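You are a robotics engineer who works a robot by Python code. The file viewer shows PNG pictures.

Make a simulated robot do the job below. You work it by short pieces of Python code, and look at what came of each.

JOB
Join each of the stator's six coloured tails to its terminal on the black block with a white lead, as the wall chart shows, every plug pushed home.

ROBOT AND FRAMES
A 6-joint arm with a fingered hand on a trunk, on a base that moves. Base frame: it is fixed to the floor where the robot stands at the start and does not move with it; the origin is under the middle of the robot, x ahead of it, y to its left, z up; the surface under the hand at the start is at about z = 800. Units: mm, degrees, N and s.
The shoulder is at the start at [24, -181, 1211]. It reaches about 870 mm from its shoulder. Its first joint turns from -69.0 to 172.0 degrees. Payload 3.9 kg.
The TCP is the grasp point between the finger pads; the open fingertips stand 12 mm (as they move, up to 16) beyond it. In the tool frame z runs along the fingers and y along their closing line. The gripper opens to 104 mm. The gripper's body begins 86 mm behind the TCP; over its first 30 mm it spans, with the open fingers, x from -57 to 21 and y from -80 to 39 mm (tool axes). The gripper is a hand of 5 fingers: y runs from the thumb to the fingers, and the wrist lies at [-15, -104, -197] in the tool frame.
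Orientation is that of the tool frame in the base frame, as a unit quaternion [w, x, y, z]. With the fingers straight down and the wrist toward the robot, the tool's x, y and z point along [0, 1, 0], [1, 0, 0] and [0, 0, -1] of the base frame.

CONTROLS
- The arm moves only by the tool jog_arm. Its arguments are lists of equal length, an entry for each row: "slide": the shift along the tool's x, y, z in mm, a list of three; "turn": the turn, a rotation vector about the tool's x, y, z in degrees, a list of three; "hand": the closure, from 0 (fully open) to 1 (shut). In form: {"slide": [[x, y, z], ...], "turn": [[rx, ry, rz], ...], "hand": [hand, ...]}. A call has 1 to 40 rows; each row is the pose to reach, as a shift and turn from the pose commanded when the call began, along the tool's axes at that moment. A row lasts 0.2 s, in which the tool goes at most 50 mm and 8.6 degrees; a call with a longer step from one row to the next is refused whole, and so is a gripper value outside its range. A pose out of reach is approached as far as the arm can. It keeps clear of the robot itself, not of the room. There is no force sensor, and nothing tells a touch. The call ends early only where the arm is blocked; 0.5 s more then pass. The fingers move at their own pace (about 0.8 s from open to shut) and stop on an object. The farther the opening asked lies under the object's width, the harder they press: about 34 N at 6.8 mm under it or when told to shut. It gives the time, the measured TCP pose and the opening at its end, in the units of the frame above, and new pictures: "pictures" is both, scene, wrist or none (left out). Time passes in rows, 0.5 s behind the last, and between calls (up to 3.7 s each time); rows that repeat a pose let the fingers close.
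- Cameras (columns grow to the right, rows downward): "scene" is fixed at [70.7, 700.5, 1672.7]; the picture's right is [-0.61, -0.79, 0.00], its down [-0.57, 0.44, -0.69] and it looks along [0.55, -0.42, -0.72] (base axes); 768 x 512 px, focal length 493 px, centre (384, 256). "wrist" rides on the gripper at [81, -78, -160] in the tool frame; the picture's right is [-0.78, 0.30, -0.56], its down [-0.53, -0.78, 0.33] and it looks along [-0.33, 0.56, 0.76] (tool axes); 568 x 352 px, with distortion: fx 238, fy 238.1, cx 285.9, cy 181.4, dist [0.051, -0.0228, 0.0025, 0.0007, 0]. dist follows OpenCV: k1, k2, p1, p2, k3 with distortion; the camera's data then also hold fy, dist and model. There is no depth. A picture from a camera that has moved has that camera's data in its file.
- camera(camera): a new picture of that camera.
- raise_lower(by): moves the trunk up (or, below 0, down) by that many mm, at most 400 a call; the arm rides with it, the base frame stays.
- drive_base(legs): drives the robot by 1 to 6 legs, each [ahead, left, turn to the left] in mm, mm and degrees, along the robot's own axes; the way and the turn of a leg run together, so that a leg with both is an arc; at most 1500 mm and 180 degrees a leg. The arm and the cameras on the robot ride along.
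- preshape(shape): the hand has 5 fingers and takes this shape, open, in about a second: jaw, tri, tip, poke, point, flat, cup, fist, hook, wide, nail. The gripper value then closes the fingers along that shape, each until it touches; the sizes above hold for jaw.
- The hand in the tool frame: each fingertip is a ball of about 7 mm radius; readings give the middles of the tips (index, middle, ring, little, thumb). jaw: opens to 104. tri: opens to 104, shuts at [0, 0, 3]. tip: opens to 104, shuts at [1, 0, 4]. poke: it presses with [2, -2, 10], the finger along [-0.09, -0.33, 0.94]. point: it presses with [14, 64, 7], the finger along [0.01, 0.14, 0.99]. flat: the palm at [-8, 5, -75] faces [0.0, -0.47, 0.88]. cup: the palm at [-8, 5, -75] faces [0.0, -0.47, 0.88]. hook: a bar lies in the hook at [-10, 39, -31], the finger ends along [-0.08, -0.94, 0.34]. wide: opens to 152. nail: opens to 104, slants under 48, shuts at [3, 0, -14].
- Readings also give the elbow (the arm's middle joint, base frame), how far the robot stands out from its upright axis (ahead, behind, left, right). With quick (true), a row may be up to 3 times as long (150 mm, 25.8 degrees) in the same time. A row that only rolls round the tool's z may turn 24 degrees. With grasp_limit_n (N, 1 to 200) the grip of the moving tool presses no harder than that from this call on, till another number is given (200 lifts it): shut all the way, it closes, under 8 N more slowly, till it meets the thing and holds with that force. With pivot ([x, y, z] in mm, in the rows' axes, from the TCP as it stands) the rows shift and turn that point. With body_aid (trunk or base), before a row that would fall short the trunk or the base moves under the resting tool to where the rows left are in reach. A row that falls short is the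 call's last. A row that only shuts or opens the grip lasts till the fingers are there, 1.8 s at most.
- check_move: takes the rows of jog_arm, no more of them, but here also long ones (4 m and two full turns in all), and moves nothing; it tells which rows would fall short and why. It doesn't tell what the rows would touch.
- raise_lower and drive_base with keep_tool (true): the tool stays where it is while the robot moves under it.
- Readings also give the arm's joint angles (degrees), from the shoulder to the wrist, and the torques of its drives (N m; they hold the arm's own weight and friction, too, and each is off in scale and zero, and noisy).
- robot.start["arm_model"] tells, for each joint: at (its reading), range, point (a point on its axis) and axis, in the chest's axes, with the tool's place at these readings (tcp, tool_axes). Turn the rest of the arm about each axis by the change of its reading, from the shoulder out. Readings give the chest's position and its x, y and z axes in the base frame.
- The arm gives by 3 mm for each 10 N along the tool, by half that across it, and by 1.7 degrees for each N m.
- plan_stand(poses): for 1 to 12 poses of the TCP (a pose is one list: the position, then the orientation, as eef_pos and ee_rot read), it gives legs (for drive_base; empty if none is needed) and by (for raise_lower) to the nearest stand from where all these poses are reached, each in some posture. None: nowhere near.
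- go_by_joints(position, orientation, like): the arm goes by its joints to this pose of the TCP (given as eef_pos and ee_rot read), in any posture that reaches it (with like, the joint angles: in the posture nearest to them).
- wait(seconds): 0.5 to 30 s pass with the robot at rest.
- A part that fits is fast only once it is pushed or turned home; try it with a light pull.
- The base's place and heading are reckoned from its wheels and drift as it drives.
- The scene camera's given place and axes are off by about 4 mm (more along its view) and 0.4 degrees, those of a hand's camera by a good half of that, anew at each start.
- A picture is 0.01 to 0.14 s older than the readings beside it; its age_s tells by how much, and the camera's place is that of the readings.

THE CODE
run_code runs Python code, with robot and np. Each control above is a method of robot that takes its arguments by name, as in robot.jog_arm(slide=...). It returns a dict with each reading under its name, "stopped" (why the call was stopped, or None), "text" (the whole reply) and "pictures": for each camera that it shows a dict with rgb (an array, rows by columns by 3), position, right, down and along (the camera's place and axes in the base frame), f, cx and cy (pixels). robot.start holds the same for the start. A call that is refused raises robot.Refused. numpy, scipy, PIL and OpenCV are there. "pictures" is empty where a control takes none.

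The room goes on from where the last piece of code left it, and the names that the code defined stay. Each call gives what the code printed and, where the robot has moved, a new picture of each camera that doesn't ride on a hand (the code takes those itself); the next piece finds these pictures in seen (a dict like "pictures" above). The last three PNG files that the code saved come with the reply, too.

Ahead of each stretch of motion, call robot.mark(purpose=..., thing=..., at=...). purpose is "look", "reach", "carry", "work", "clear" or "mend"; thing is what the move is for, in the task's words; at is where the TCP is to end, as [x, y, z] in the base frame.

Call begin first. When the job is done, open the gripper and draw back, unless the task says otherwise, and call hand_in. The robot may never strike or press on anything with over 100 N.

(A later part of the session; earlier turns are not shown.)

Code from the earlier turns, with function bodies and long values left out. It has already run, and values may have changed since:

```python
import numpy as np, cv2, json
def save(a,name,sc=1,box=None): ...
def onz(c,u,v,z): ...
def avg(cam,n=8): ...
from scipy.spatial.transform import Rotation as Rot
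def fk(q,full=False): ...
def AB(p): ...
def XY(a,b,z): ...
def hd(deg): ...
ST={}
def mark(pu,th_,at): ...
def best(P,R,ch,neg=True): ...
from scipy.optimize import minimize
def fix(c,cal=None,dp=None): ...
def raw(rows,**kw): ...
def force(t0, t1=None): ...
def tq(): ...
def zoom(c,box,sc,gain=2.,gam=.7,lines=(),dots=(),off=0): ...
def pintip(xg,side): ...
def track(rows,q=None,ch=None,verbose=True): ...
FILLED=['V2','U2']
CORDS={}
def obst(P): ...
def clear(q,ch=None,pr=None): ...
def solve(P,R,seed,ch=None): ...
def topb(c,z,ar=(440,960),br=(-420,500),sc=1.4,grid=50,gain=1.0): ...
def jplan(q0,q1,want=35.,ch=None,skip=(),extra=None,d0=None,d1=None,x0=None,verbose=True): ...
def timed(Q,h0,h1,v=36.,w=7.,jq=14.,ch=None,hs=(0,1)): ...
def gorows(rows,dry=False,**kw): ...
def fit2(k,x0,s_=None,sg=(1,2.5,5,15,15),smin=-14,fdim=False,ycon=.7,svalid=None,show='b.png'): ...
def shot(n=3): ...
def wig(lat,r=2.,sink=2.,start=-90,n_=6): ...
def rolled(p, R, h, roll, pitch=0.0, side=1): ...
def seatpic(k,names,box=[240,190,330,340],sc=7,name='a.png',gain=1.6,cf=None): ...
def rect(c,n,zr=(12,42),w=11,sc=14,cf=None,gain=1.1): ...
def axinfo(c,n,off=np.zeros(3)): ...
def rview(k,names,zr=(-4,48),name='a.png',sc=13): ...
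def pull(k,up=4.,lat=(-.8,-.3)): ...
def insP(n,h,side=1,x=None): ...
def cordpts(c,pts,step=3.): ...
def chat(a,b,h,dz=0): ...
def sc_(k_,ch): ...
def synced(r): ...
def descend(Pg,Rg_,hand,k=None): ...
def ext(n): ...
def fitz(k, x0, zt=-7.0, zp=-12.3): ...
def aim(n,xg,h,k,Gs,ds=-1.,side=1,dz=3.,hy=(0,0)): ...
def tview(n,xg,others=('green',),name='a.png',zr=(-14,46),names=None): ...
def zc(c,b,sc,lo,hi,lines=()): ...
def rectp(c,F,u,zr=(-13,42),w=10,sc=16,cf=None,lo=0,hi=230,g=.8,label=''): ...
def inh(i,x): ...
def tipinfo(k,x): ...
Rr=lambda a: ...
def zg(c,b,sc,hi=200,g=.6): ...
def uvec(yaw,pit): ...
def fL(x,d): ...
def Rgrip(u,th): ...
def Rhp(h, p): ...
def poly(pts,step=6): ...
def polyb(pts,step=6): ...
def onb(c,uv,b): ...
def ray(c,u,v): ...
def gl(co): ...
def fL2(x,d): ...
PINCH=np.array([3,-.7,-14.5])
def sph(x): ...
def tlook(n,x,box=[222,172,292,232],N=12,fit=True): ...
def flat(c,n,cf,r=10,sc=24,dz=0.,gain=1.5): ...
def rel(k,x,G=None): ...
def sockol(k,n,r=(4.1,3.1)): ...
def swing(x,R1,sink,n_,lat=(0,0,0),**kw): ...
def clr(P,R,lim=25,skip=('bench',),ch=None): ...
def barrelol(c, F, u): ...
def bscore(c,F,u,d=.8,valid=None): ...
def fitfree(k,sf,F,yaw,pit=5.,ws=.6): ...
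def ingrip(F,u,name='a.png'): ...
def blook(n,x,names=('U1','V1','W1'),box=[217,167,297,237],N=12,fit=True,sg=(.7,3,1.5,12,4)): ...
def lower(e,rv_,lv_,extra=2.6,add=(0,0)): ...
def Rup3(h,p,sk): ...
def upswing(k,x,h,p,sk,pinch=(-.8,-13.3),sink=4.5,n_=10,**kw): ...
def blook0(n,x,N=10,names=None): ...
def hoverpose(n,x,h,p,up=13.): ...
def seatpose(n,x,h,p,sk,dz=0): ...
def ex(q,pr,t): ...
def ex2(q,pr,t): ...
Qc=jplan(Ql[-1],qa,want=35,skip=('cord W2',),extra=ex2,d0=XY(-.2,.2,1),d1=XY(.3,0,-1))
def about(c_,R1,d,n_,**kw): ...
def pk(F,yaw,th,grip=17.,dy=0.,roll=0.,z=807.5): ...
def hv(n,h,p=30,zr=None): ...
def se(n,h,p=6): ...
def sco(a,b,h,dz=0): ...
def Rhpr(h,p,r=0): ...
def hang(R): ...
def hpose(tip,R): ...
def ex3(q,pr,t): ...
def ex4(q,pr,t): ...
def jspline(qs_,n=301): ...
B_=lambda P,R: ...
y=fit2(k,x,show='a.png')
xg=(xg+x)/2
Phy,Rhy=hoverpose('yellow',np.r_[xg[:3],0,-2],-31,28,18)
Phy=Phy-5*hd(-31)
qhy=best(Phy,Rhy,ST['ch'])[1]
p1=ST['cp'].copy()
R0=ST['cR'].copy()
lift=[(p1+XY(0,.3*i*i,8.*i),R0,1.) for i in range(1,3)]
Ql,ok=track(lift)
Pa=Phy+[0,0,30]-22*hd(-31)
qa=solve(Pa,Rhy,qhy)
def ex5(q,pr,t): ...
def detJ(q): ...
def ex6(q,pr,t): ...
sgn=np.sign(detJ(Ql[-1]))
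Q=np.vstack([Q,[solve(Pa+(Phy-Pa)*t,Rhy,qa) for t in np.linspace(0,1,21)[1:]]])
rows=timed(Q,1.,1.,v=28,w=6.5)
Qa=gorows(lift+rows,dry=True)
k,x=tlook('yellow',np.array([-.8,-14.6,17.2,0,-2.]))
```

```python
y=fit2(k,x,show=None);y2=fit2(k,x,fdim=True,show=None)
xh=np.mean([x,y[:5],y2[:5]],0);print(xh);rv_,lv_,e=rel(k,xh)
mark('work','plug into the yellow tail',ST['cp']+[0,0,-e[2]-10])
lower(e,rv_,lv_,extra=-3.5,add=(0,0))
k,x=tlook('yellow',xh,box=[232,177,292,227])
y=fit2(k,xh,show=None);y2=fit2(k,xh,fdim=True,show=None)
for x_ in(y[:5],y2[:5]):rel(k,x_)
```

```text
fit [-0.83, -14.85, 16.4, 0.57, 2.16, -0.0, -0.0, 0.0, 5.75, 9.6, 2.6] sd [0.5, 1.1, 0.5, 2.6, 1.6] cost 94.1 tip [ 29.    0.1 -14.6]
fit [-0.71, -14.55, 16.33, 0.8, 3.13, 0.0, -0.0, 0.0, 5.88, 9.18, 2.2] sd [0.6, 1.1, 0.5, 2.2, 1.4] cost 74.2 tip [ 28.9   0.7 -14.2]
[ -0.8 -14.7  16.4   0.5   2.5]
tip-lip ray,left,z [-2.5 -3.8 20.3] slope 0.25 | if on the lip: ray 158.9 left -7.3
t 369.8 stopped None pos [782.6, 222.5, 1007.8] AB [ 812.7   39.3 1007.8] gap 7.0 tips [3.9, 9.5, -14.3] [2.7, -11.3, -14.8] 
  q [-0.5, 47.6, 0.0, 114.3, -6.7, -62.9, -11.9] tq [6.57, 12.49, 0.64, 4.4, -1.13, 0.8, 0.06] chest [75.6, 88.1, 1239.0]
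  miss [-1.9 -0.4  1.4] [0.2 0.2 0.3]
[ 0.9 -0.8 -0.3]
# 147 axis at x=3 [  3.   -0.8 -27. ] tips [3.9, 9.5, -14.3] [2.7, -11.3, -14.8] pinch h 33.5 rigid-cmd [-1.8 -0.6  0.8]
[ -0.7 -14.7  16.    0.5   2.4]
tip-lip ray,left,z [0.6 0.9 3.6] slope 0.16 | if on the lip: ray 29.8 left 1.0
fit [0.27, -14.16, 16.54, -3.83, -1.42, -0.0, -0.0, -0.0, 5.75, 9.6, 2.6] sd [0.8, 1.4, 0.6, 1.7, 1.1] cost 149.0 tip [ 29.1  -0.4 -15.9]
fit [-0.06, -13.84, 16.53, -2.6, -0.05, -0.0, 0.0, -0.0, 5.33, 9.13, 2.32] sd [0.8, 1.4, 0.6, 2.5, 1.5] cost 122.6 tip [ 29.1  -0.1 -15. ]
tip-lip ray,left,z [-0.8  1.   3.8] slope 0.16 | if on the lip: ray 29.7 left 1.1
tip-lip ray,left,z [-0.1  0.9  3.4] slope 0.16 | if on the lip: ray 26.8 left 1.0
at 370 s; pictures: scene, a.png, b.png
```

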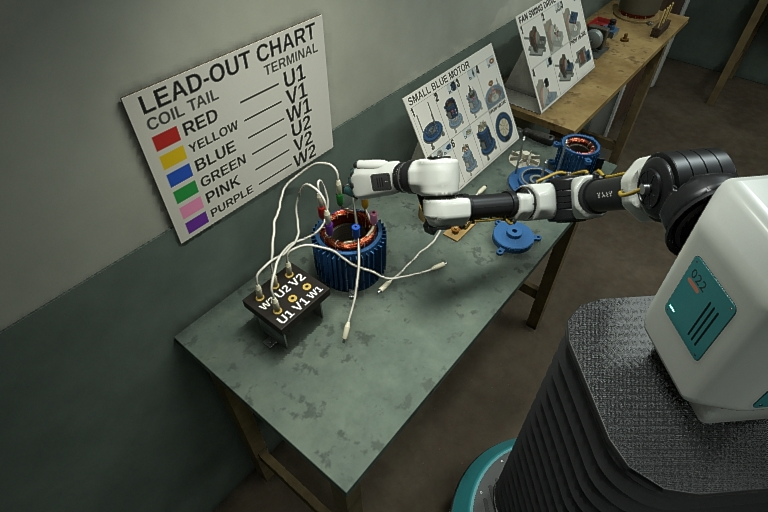

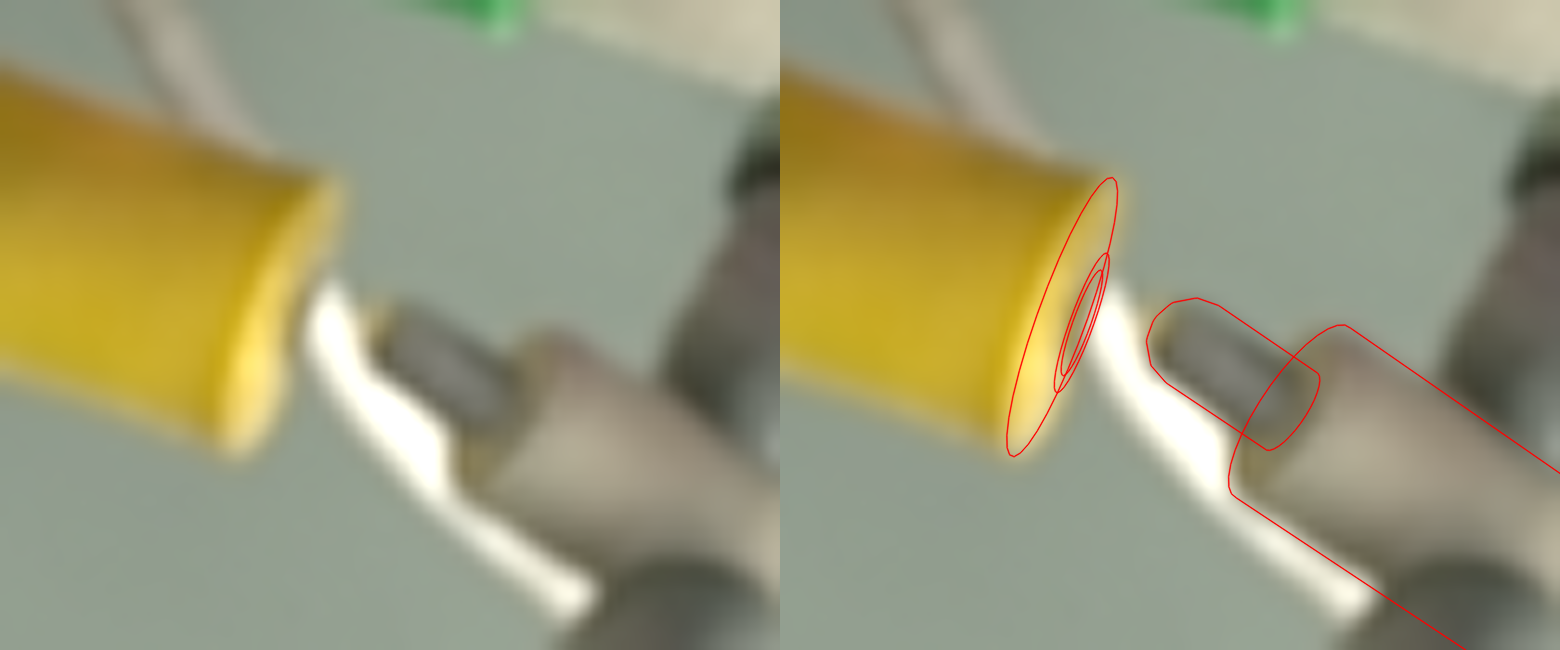

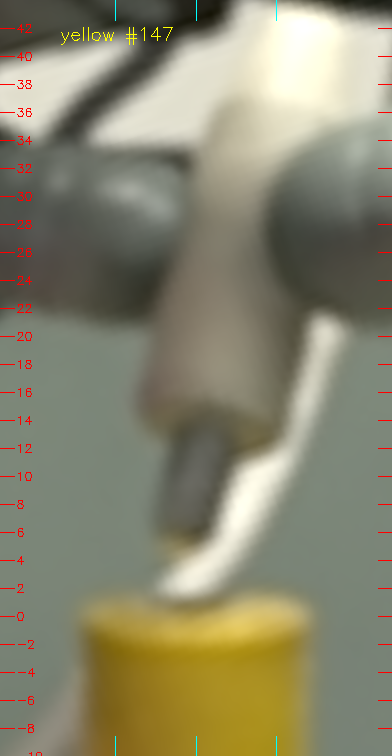

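```python
xh=np.array([-.4,-14.4,16.3,-1.,1.]);rv_,lv_,e=rel(k,xh)
p0=ST['cp'].copy();dl=-e[0]*rv_-.6*lv_
raw([(p0+dl*.7+[0,0,-2.2],None,1.),(p0+dl+[0,0,-4.4],None,1.),(p0+dl+[0,0,-e[2]-2.4],None,1.)]);print(force(ST['t0']))
k,x=tlook('yellow',xh,box=[232,177,292,227]);rel(k,xh)
```

```text
tip-lip ray,left,z [0.1 0.9 3.5] slope 0.16 | if on the lip: ray 28.3 left 1.0
t 370.7 stopped None pos [783.7, 222.0, 1002.7] AB [ 813.6   38.6 1002.7] gap 7.0 tips [3.9, 9.5, -14.3] [2.0, -11.0, -15.7] 
  q [-0.7, 46.9, 0.0, 113.7, -7.4, -62.1, -12.0] tq [6.18, 10.86, 0.84, 4.44, -0.57, 0.58, 0.06] chest [75.4, 87.8, 1239.0]
  miss [-0.8 -0.3  2.3] [-0.  -0.   0.3]
[ 3.4 -1.3  1.5]
# 148 axis at x=3 [  3.   -0.6 -27.3] tips [3.9, 9.5, -14.3] [2.0, -11.0, -15.7] pinch h 28.5 rigid-cmd [-1.1 -0.5  2.4]
[ -0.9 -14.4  15.7  -1.    1. ]
tip-lip ray,left,z [ 0.4 -0.1 -1.1] slope 0.13 | if on the lip: ray -8.6 left -0.1
tip-lip ray,left,z [ 0.4  0.5 -1.6] slope 0.13 | if on the lip: ray -12.7 left 0.5
at 371 s; pictures: scene, a.png, b.png
```

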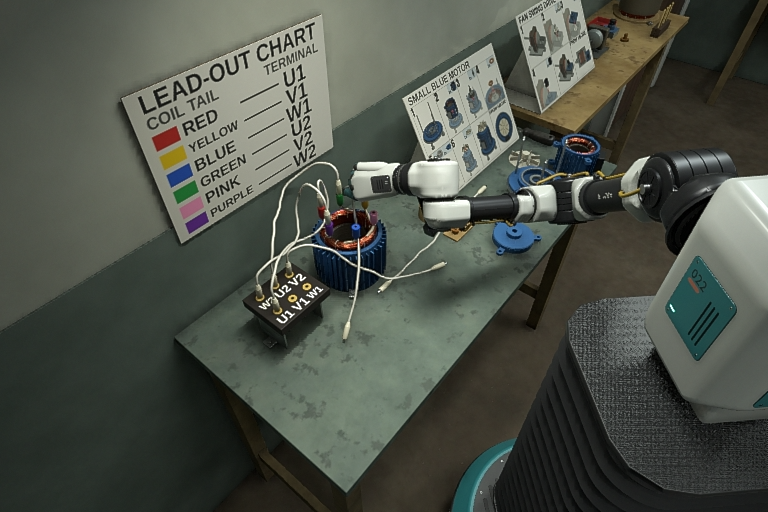

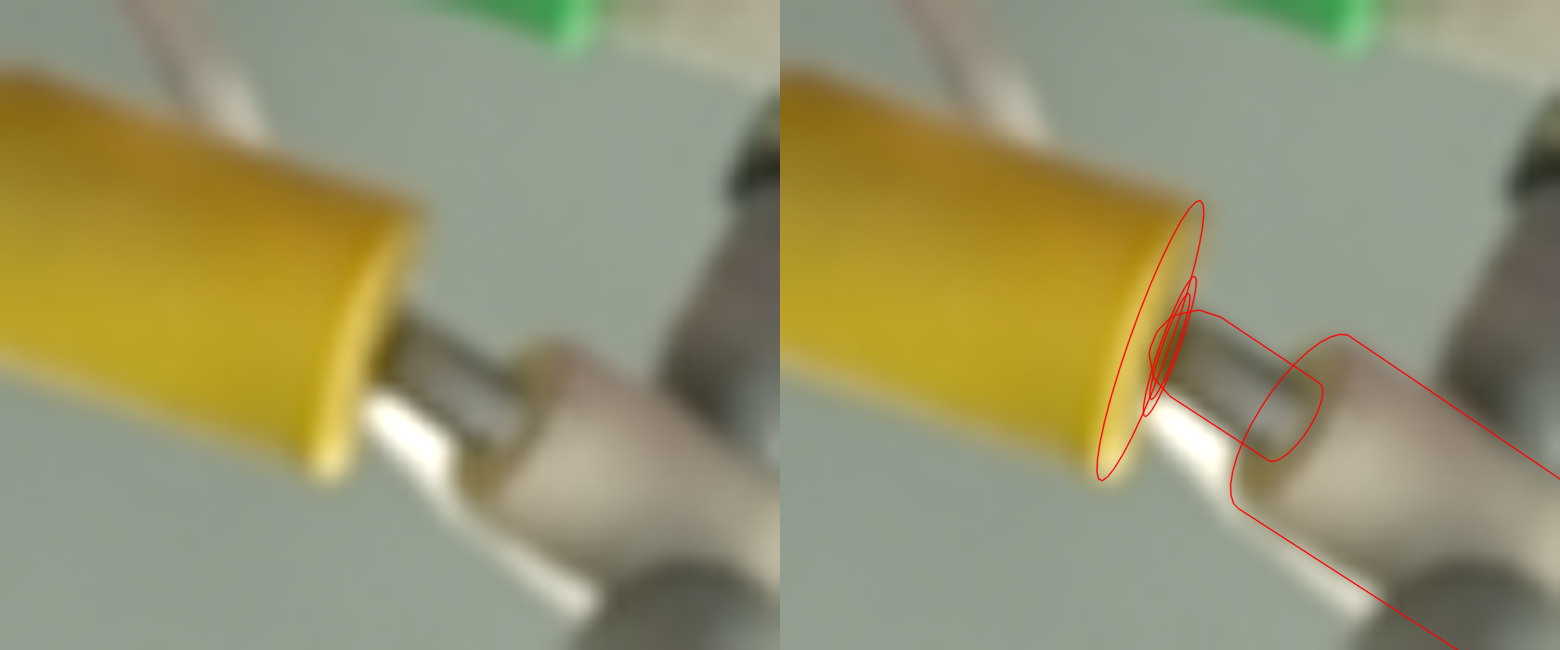

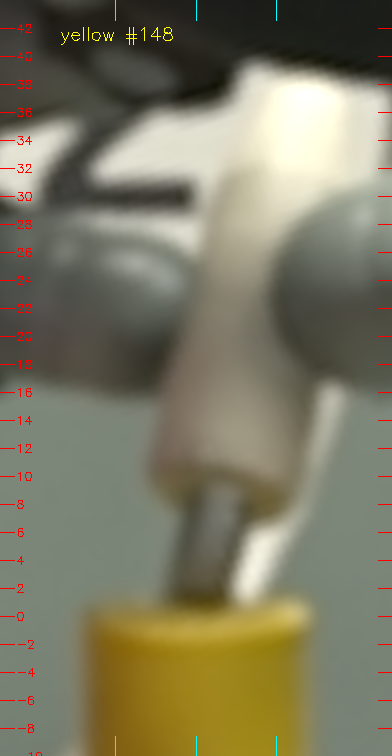

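```python
print(clr(*seatpose('yellow',np.r_[x[:3],6,-1],-32,6,-1)))
upswing(k,x,-32,6,-1,pinch=(-.6,-13.9),sink=5.)
ST['t0']=tq()
k=tview('yellow',np.array([-.6,-13.9,15.8,6,-1]),others=('green',))
save(zoom(k,[100,100,450,352],4.5,gain=1.6),'b.png')
```

```text
(39, {'green': (22, 'iDIP'), 'yellow': (11, 'itip'), 'pink': (12, 'palm'), 'blue': (14, 'iMCP'), 'plug green': (19, 'iDIP'), 'cord W2': (25, 'iPIP')})
lateral [-3.   2.2 -0. ]
rows 10 err 0 maxstep 4.5 margin 32.0 body 30.5 9 min|q6| 49.0 minq4 105.0 end [ -2.   33.1 104.6 -43.7 -48.7 -10.5]
  near: {'yellow': (10, 'ttip', 9), 'plug green': (10, 'iDIP', 0), 'blue': (10, 'iMCP', 9)}
t 373.5 stopped None pos [773.0, 224.8, 1006.8] AB [ 803.8   43.7 1006.8] gap 6.5 tips [3.9, 9.5, -14.3] [2.0, -11.0, -15.7] 
  q [-2.6, 33.9, 0.0, 106.0, -42.9, -49.5, -10.4] tq [3.6, 8.07, 0.72, 4.12, 0.15, 0.24, 0.19] chest [74.8, 87.5, 1239.1]
  miss [-0.5 -0.7  3.1] [ 0.1 -0.   0.2]
[ 9.3 -1.4  6.4]
pin-sock [-0.2  0.3 -4.5] seen [791.2  50.5 984.8]
# 149 axis at x=3 [  3.   -0.7 -13.6] tips [3.9, 9.5, -14.3] [2.0, -11.0, -15.7] pinch h 20.9 rigid-cmd [-1.2 -0.6  3.5]
at 374 s; pictures: scene, a.png, b.png
```

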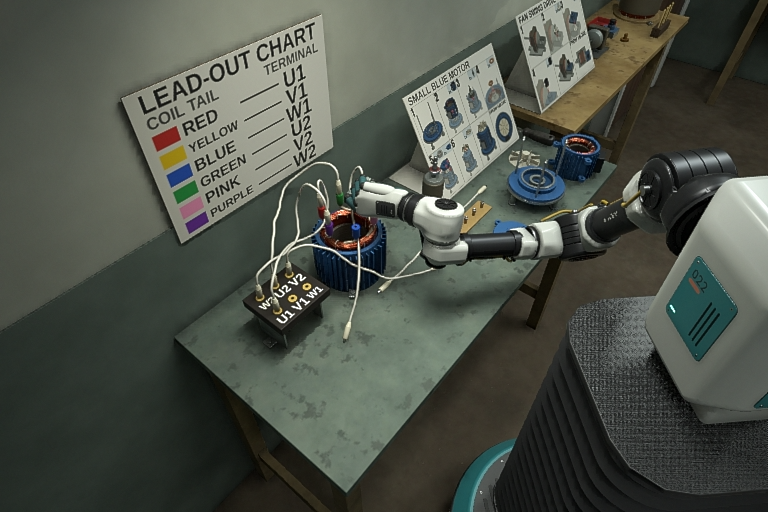

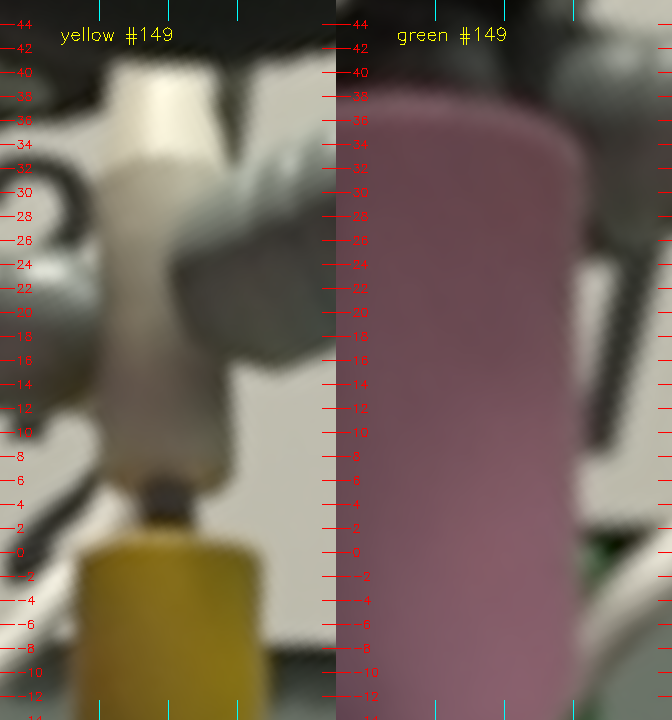

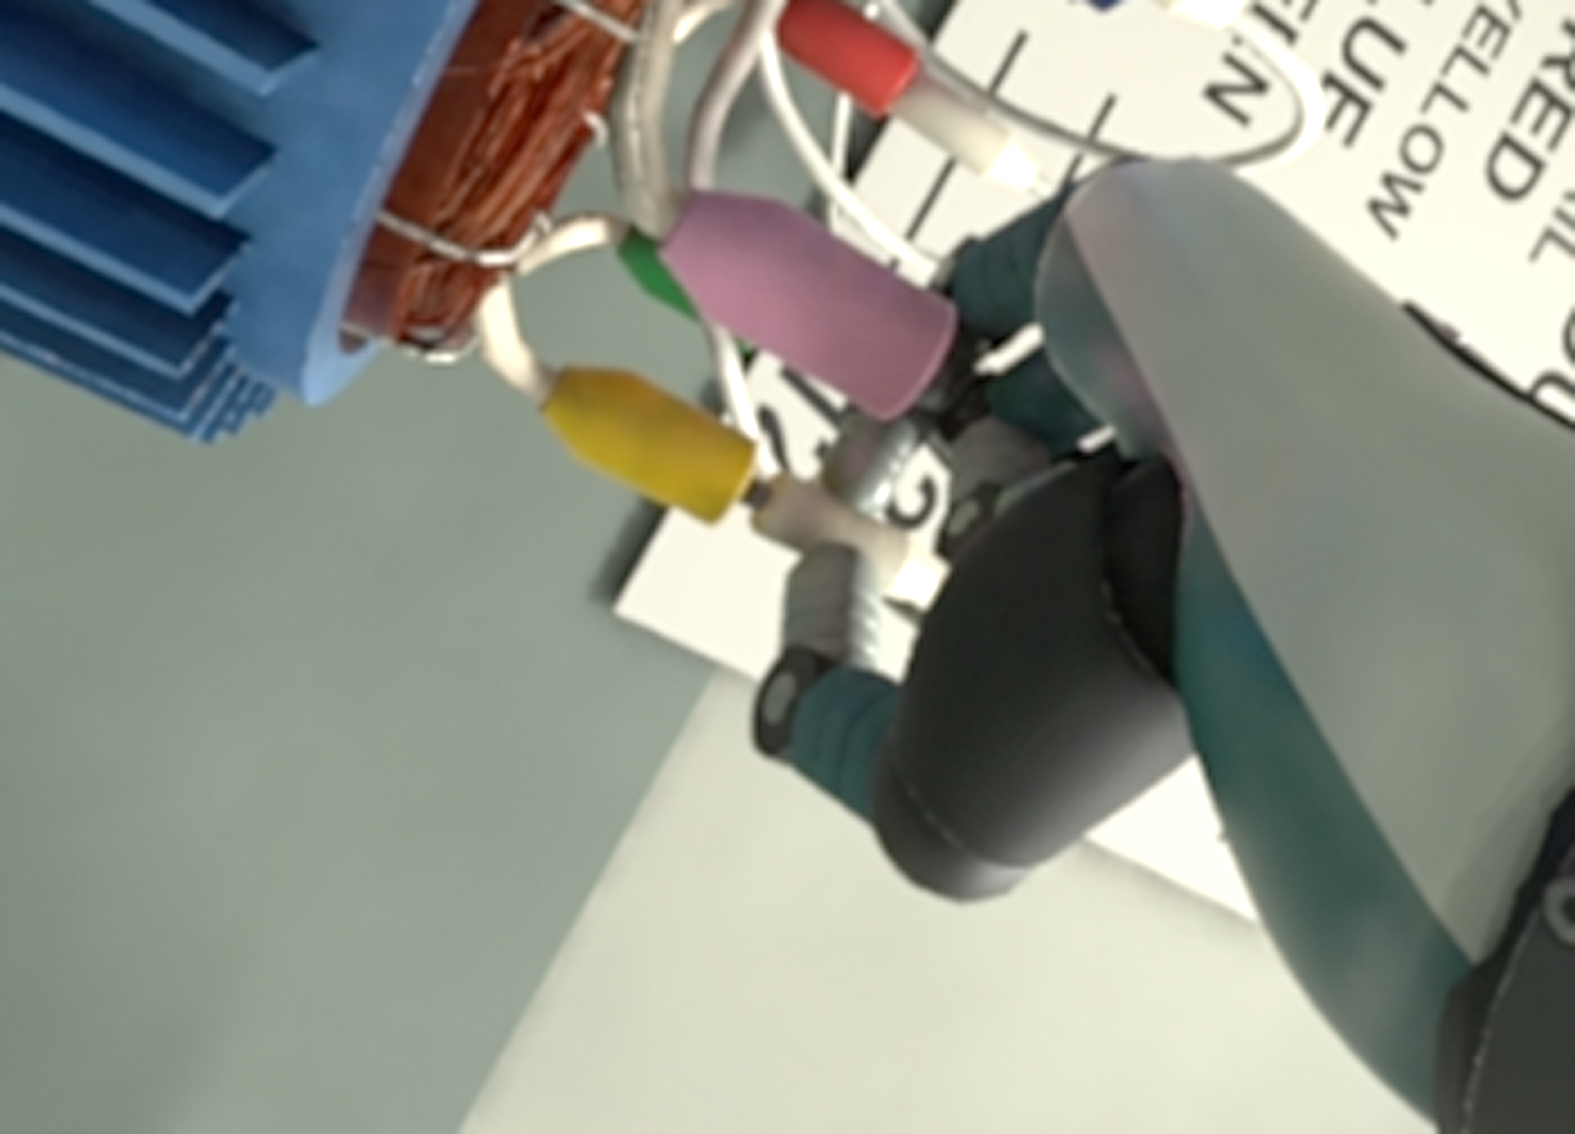

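```python
c_=np.array([3,-.6,-13.8])
rows=about(c_,Rup3(-32,9,-1),XY(0,-.3,-12.5),[(.5,.12),(1,.35),(1,.58),(1,.78),(1,.92),(1,1)])
Q,ok=track(rows)
raw(rows,grasp_limit_n=28);print(force(ST['t0']))
k=tview('yellow',np.array([-.6,-13.9,15.8,9,-1]),others=('red',))
save(zoom(k,[100,100,450,352],4.5,gain=1.6),'b.png')
```

```text
rows 6 err 0 maxstep 1.9 margin 39.0 body 30.2 5 min|q6| 49.0 minq4 104.0 end [ -2.   32.7 104.3 -41.1 -48.9 -10.5]
t 375.1 stopped None pos [771.1, 224.7, 1000.1] AB [ 802.    44.1 1000.1] gap 6.5 tips [3.9, 9.5, -14.3] [2.1, -11.2, -15.9] 
  q [-2.5, 33.9, 0.0, 106.1, -40.3, -50.0, -10.5] tq [-0.72, 5.16, 0.51, 0.23, 2.17, -0.28, 0.51] chest [73.6, 86.3, 1239.2]
  miss [-2.6 -0.4  9.6] [ 0.2 -0.6  0. ]
[-2.  -0.1 10. ]
pin-sock [ -0.8  -0.2 -11.2] seen [791.   50.3 984.5]
# 150 axis at x=3 [  3.    0.2 -13.1] tips [3.9, 9.5, -14.3] [2.1, -11.2, -15.9] pinch h 14.1 rigid-cmd [-2.3 -0.9  9.1]
at 375 s; pictures: scene, a.png, b.png
```

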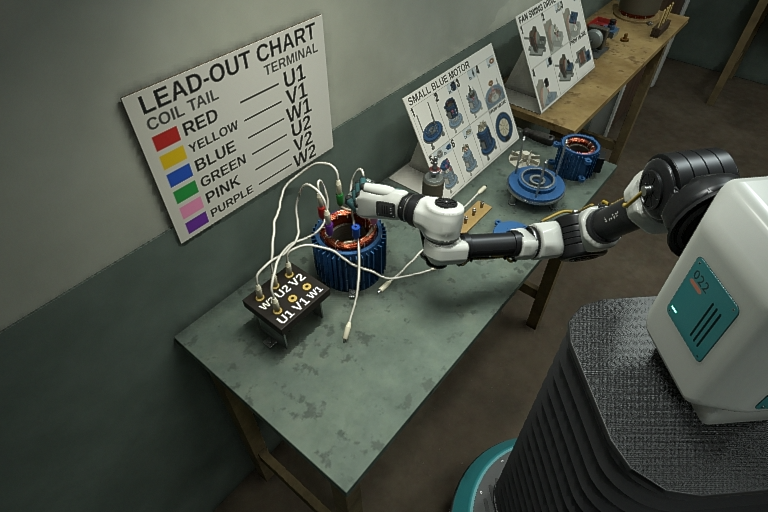

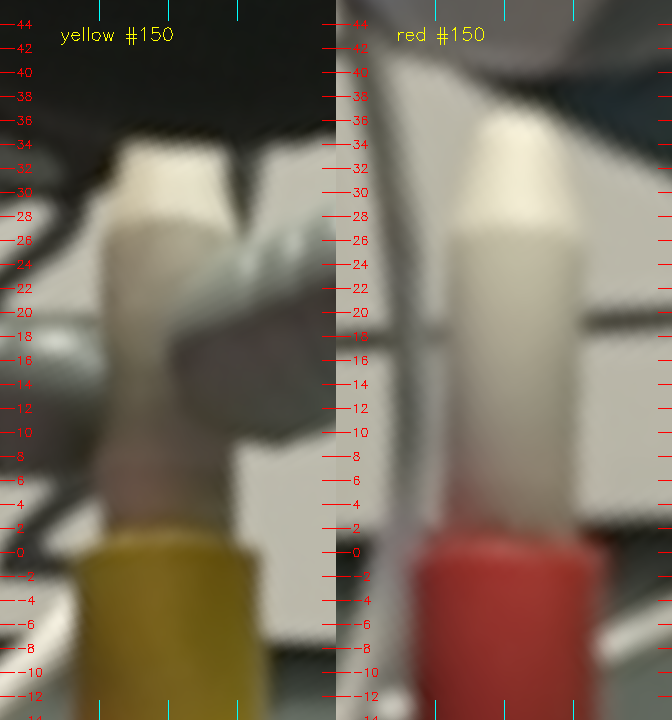

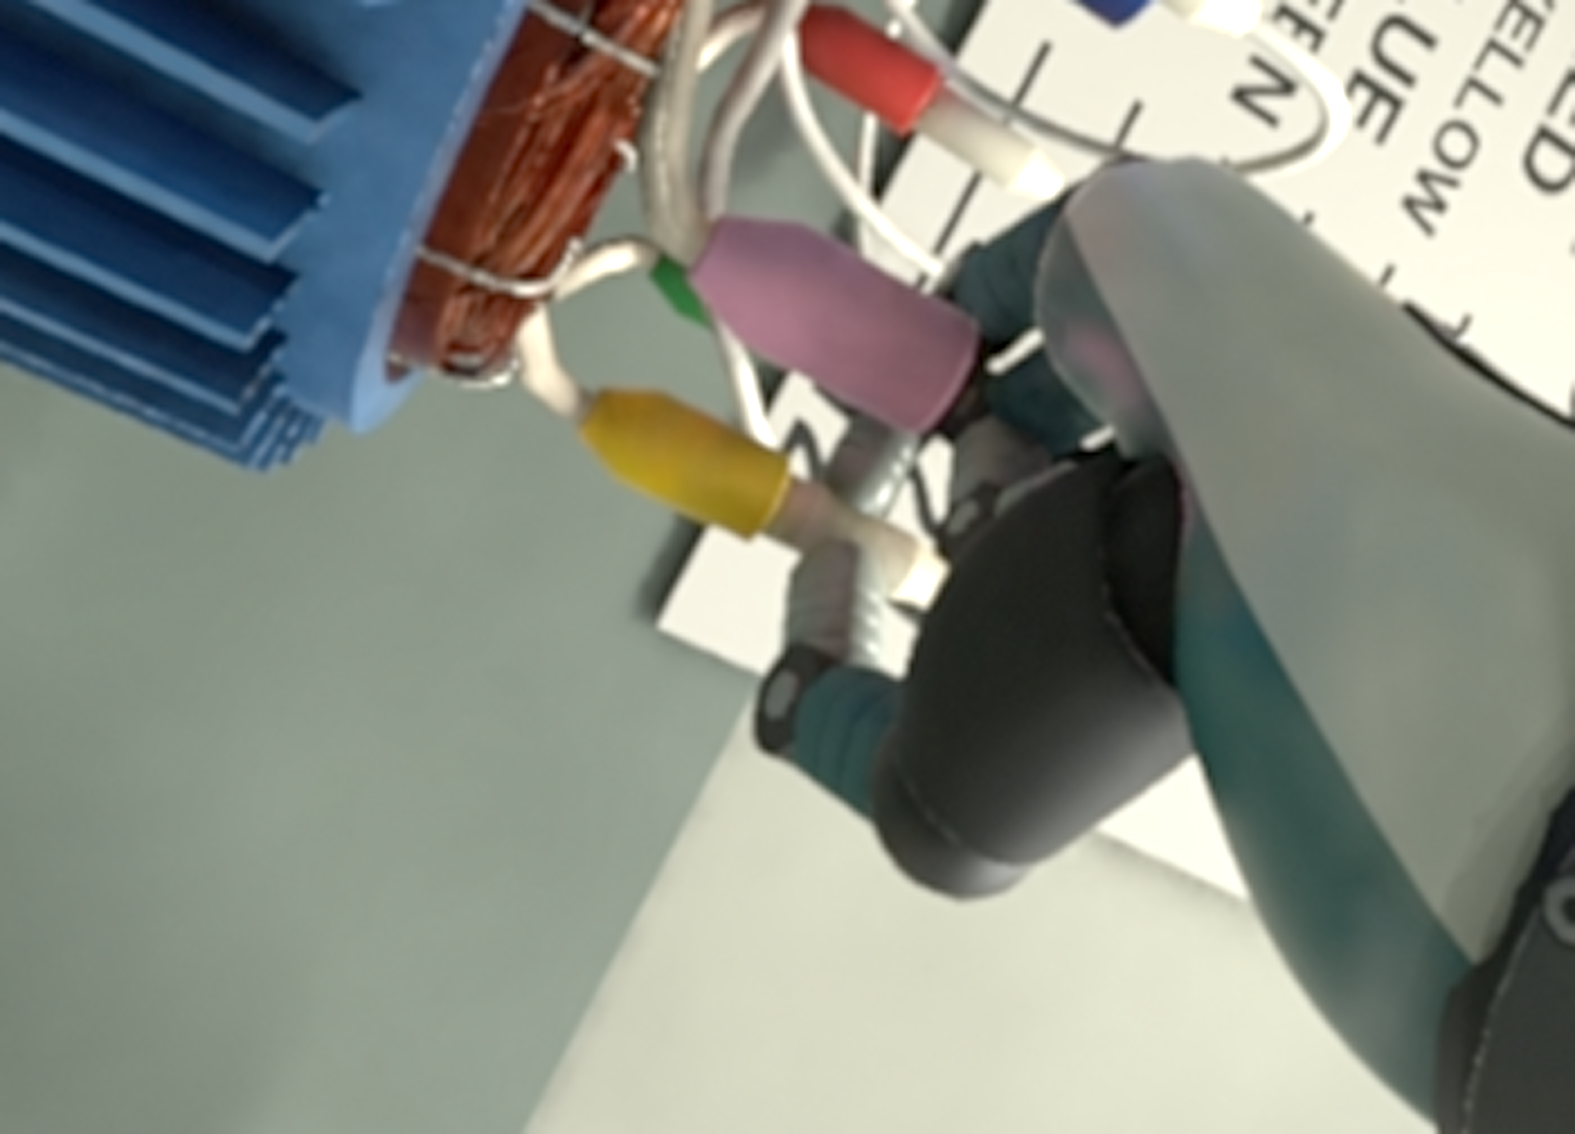

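```python
pull(k,4.,lat=(1.2,.6))
k=tview('yellow',np.array([-.6,-13.9,15.8,9,-1]),others=('red',))
s=avg('scene',10);sf=fix(s);save(zoom(s,[240,150,470,360],7,gain=1.3),'b.png')
```

```text
t 376.1 stopped None pos [770.9, 223.1, 1003.7] AB [ 801.4   42.6 1003.7] gap 6.5 tips [3.9, 9.5, -14.3] [3.5, -11.3, -15.9] 
  q [-2.5, 34.2, 0.0, 107.5, -38.8, -51.5, -12.0] tq [8.31, 11.99, 0.59, 7.82, -1.81, 0.8, -0.11] chest [75.9, 87.4, 1239.2]
  miss [-1.7 -1.5  0.1] [-0.1 -0.  -0.1]
F [ -0.9   0.4 -10.2]
pin-sock [-0.9 -1.4 -9.4] seen [790.5  50.8 986. ]
# 151 axis at x=3 [  3.    1.1 -13.9] tips [3.9, 9.5, -14.3] [3.5, -11.3, -15.9] pinch h 16.0 rigid-cmd [-1.5 -1.3 -0.8]
at 376 s; pictures: scene, a.png, b.png
```

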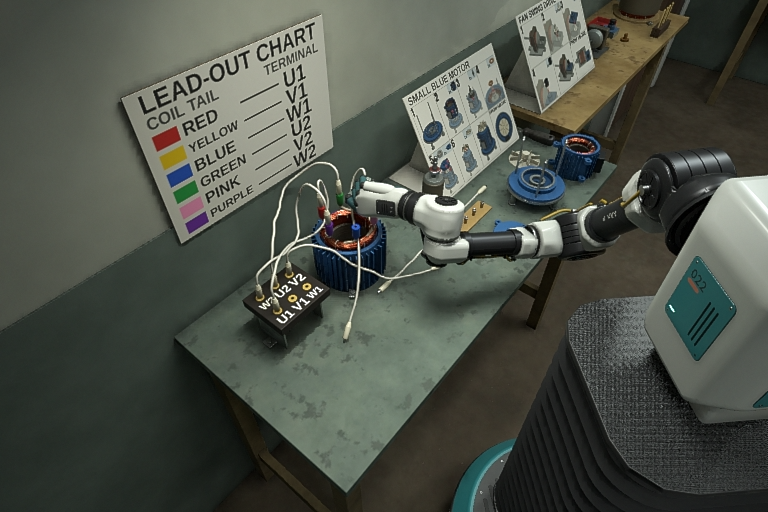

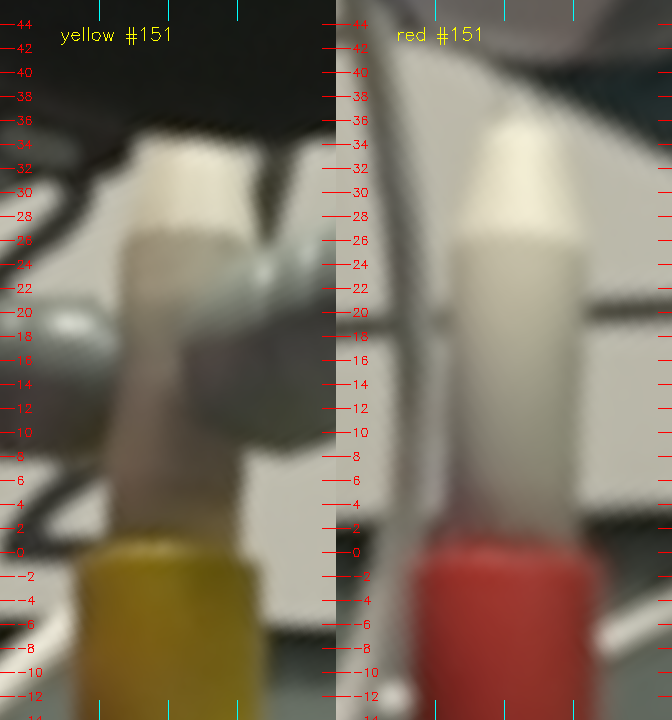

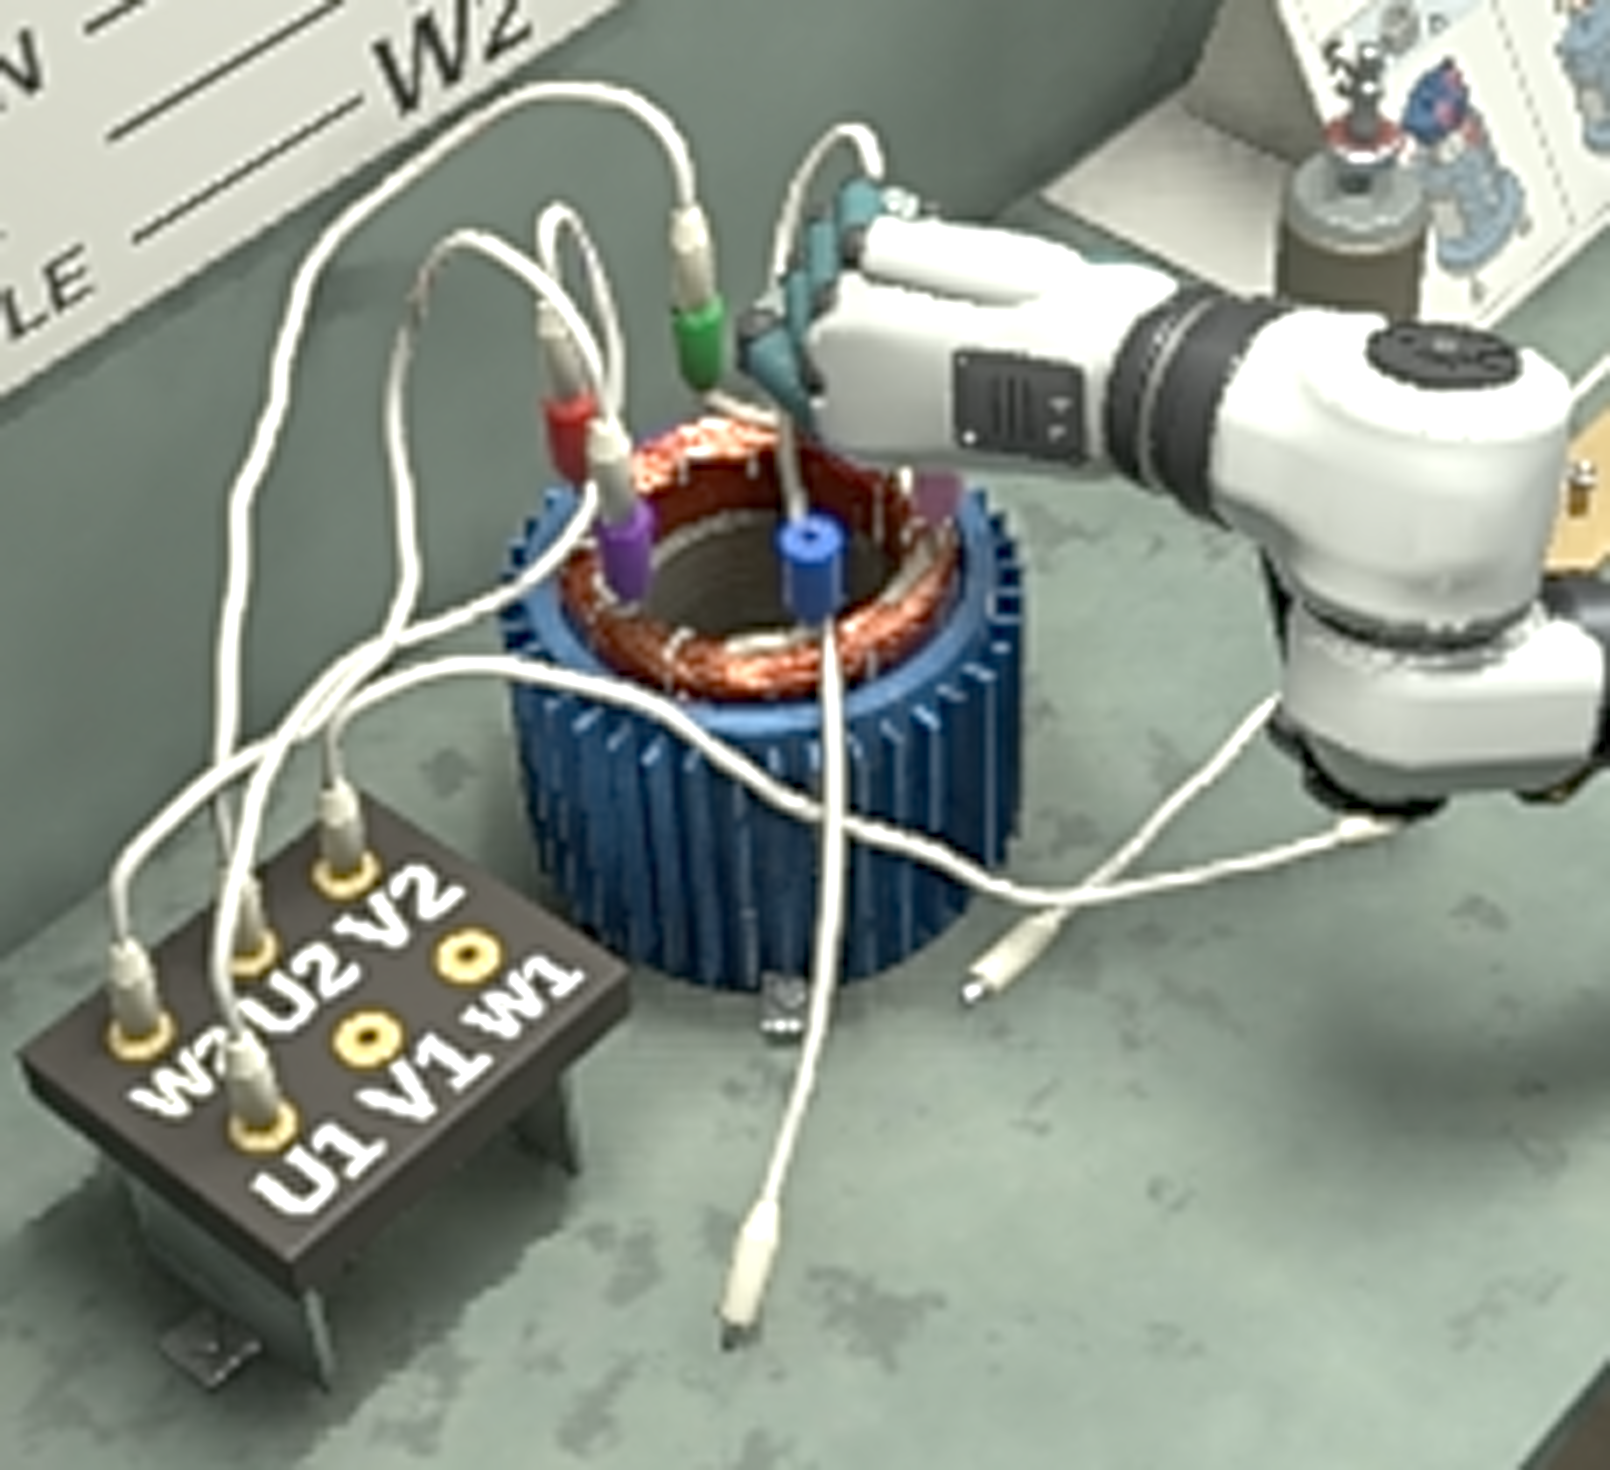

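```python
FILLED.append('yellow')
save(topb(sf,808,ar=(560,760),br=(150,350),sc=5,gain=1.2),'a.png')
FQ0=onz(sf,345.8,337,808);print(AB(FQ0))
for pit in(0,10,20):
    f=lambda x,d:-bscore(sf,XY(x[0],x[1],802.2+max(5.75*np.cos(np.radians(pit)),2.6+7*np.sin(np.radians(pit)))),uvec(x[2],pit),d=d)
    x0=np.r_[AB(FQ0)[:2],128]
    for d in(1.5,.8):x0=minimize(f,x0,args=(d,),method='Nelder-Mead',options=dict(initial_simplex=x0+np.vstack([np.zeros(3),np.diag([2,2,5.])]))).x
    print(pit,x0,-f(x0,.8))
```

```text
[663.2 259.8 808. ]
0 [667.2 257.8 117.5] 74.12451
10 [664.1 263.4 115.7] 72.0425
20 [663.6 263.5 114. ] 79.052216
at 376 s; pictures: a.png
```

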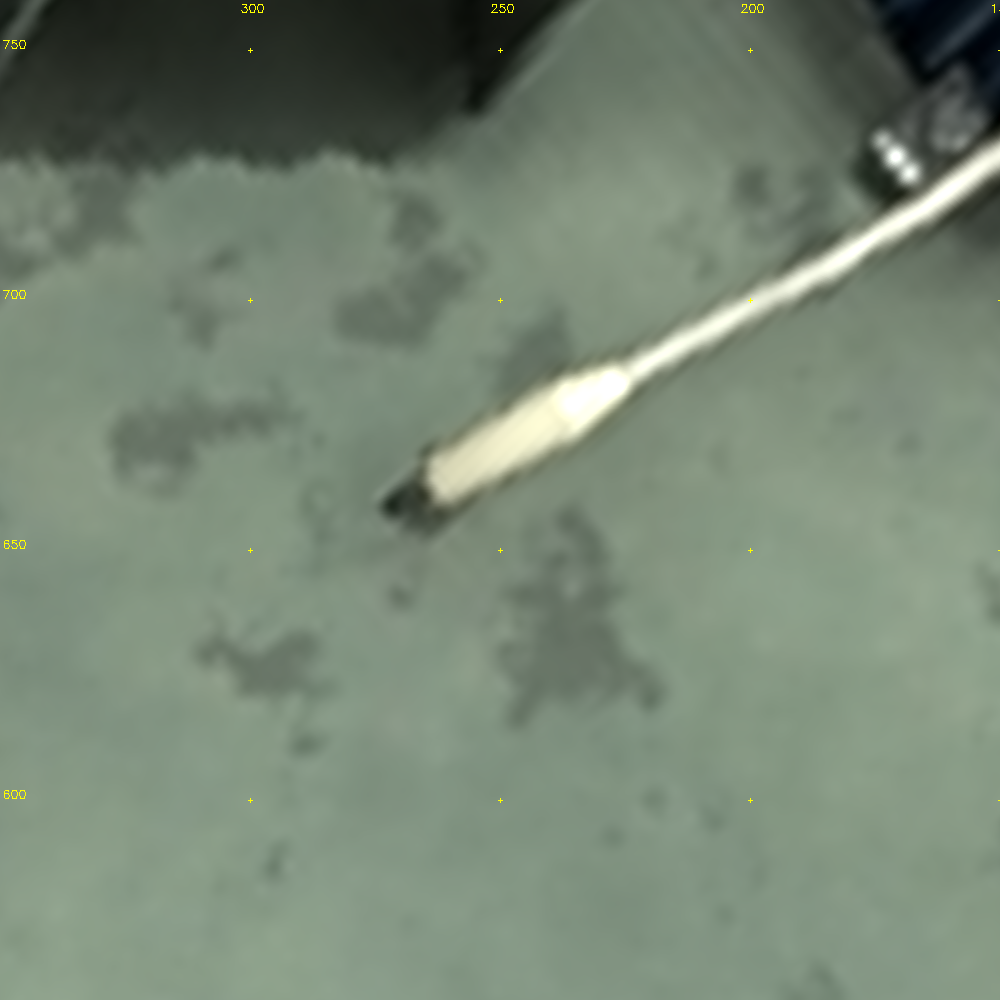

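```python
def pk2(F,yaw,pit,th,grip=17.,dy=0.,dz=0.):
    u=uvec(yaw,pit);R=Rgrip(uvec(yaw+dy,pit),th);G=F-grip*u;return G+[0,0,dz]-R@PINCH,R
CORDS['L6']=polyb([(792,46,1025),(800,40,1060),(825,35,1060),(830,45,1010),(805,65,972),(765,95,965),(735,122,955),(705,170,890),(688,205,840),(678,230,822)])
FQ=XY(663.6,263.5,807.6)
for th in(2,8):
    P,R=pk2(FQ,114,20,th,17.5);print(th,clr(P,R,lim=30),best(P,R,ST['ch'])[1])
GQ=pk2(FQ,114,20,4,17.5);HQ=(GQ[0]-22*GQ[1][:,2],GQ[1]);qHQ=best(*HQ,ST['ch'])[1]
pa=k['p'].copy()+XY(1.,1.8,0);R0=ST['cR'].copy()
op=[(pa+[0,0,-2.],R0,.9),(pa+[0,0,-2.5],R0,.8),(pa+[0,0,-2.5],R0,.8)]
Pb=pa-40*hd(-32)+[0,0,16];qb=solve(Pb,R0,ST['q']);print(clr(Pb,R0,lim=30))
back=[(op[-1][0]+(Pb-op[-1][0])*t,R0,.8) for t in(.08,.3,.62,1.)]
sgn=-1
def exd(q,pr,t):return [150*max(0,min(.12,abs(detJ(qb)),abs(detJ(qHQ)))-sgn*detJ(q))]
print(detJ(qb),detJ(qHQ))
Q=jplan(qb,qHQ,want=35,extra=exd,d0=-hd(-32)+[0,0,.5],d1=GQ[1][:,2])
rows=timed(Q,.8,.8,v=32,w=7)
Qa=gorows(op+back+rows,dry=True)
for (p,R,h),q in list(zip(op+back+rows,Qa))[4::2]:print(AB(p).round(),q.round(),{n:(round(v[0]),v[1]) for n,v in clear(q,None,(p,R)).items() if v[0]<25})
```

```text
2 (4, {'block': (7, 'cprox'), 'cord L6': (8, 'cDIP')}) [ 18.2  -5.1  85.9 -32.9 -72.2  16. ]
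8 (7, {'block': (6, 'cprox'), 'cord L6': (5, 'cDIP')}) [ 17.3  -2.9  89.1 -25.5 -72.7  16.9]
(30, {'pink': (27, 'ttip'), 'blue': (28, 'iprox')})
-0.4864321328587318 -1.2945789458357082
via [ -1.  -6.  28.  -1.  -9.  -6. -20.  -3.  30.  37.  27.  -5.] cost 10.4
rows 24 err 0 maxstep 6.1 margin 17.0 body 2.6 20 min|q6| 50.0 minq4 89.0 end [ 19.2  -5.5  89.3 -31.1 -75.5  14.5]
  near: {'green': (23, 'iDIP', 2), 'yellow': (8, 'ttip', 1), 'pink': (16, 'palm', 1), 'blue': (11, 'iMCP', 3), 'plug green': (21, 'iDIP', 0), 'plug yellow': (0, 'ttip', 0), 'cord G': (29, 'iDIP', 0), 'cord W2': (23, 'iPIP', 2), 'cord L6': (12, 'itip', 2), 'block': (4, 'cPIP', 23), 'bench': (24, 'itip', 23)}
every row is in reach
fingertips at the last pose, as now bent (base frame): [[599.0, 404.0, 835.0], [589.0, 398.0, 882.0], [597.0, 386.0, 893.0], [602.0, 377.0, 901.0], [583.0, 393.0, 837.0]]
[ 793.   51. 1006.] [ -2.  31. 108. -40. -52. -15.] {'yellow': (17, 'ttip'), 'blue': (13, 'iMCP'), 'plug yellow': (8, 'ttip'), 'cord L6': (19, 'ttip')}
[ 769.   65. 1019.] [ -1.  26. 113. -40. -55. -22.] {}
[ 756.   74. 1026.] [  0.  23. 116. -40. -57. -21.] {}
[ 731.   97. 1024.] [  1.  18. 122. -36. -59. -18.] {}
[ 711.  127. 1006.] [  1.  13. 124. -30. -60. -14.] {}
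[694. 162. 975.] [  1.   8. 124. -24. -59.  -9.] {}
[680. 200. 932.] [  3.   4. 120. -19. -58.  -4.] {}
[672. 231. 879.] [  6.   0. 111. -18. -61.   3.] {}
[670. 248. 834.] [ 13.  -3.  99. -23. -68.  10.] {'block': (8, 'cPIP')}
[671. 249. 822.] [ 18.  -5.  90. -30. -75.  14.] {'bench': (25, 'itip'), 'block': (4, 'cPIP')}
at 376 s; pictures: scene
```

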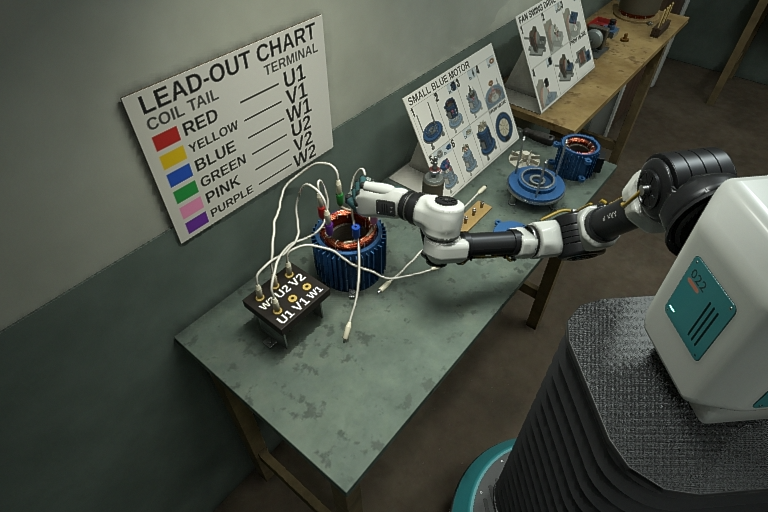

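```python
def pk3(F,yaw,pit,th,grip=17.,dy=0.,roll=0.,dz=0.):
    u=uvec(yaw,pit);u2=uvec(yaw+dy,pit);R=Rot.from_rotvec(u2*np.radians(roll)).as_matrix()@Rgrip(u2,th);G=F-grip*u;return G+[0,0,dz]-R@PINCH,R
for th in(3,9):
  for dy in(0,-8):
    for roll in(-6,0,6):
        P,R=pk3(FQ,114,20,th,16.5,dy,roll);print(th,dy,roll,clr(P,R,lim=16,skip=()),clr(P+[0,0,22],R,lim=16))
```

```text
3 0 -6 (2, {'bench': (0, 'tIP'), 'block': (12, 'cprox'), 'cord L6': (7, 'cDIP')}) (2, {'block': (5, 'cPIP')})
3 0 0 (4, {'bench': (3, 'itip'), 'block': (7, 'cprox'), 'cord L6': (7, 'cDIP')}) (5, {'block': (2, 'cPIP')})
3 0 6 (7, {'bench': (1, 'iDIP'), 'block': (2, 'cMCP'), 'cord L6': (8, 'cDIP')}) (8, {'block': (0, 'cPIP')})
3 -8 -6 (1, {'bench': (0, 'tIP'), 'block': (15, 'cprox'), 'cord L6': (6, 'cDIP')}) (1, {'block': (10, 'cPIP')})
3 -8 0 (4, {'bench': (3, 'itip'), 'block': (10, 'cprox'), 'cord L6': (6, 'cDIP')}) (4, {'block': (8, 'cPIP')})
3 -8 6 (7, {'bench': (1, 'iDIP'), 'block': (4, 'cMCP'), 'cord L6': (5, 'cDIP')}) (7, {'block': (5, 'cprox')})
9 0 -6 (4, {'bench': (0, 'tIP'), 'block': (10, 'cprox'), 'cord L6': (4, 'cDIP')}) (5, {'block': (5, 'cPIP')})
9 0 0 (7, {'bench': (3, 'itip'), 'block': (6, 'cprox'), 'cord L6': (4, 'cDIP')}) (7, {'block': (3, 'cPIP')})
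9 0 6 (10, {'bench': (1, 'iDIP'), 'block': (0, 'cMCP'), 'cord L6': (5, 'cDIP')}) (10, {'block': (1, 'cprox')})
9 -8 -6 (3, {'bench': (0, 'tIP'), 'block': (15, 'cprox'), 'cord L6': (3, 'cDIP')}) (3, {'block': (11, 'iPIP')})
9 -8 0 (6, {'bench': (3, 'itip'), 'block': (11, 'cprox'), 'cord L6': (2, 'cDIP')}) (6, {'block': (10, 'cPIP')})
9 -8 6 (9, {'bench': (1, 'iDIP'), 'block': (6, 'cMCP'), 'cord L6': (2, 'cDIP')}) (9, {'block': (6, 'iprox'), 'cord L6': (16, 'cDIP')})
at 376 s; pictures: none, as the robot has not moved
```

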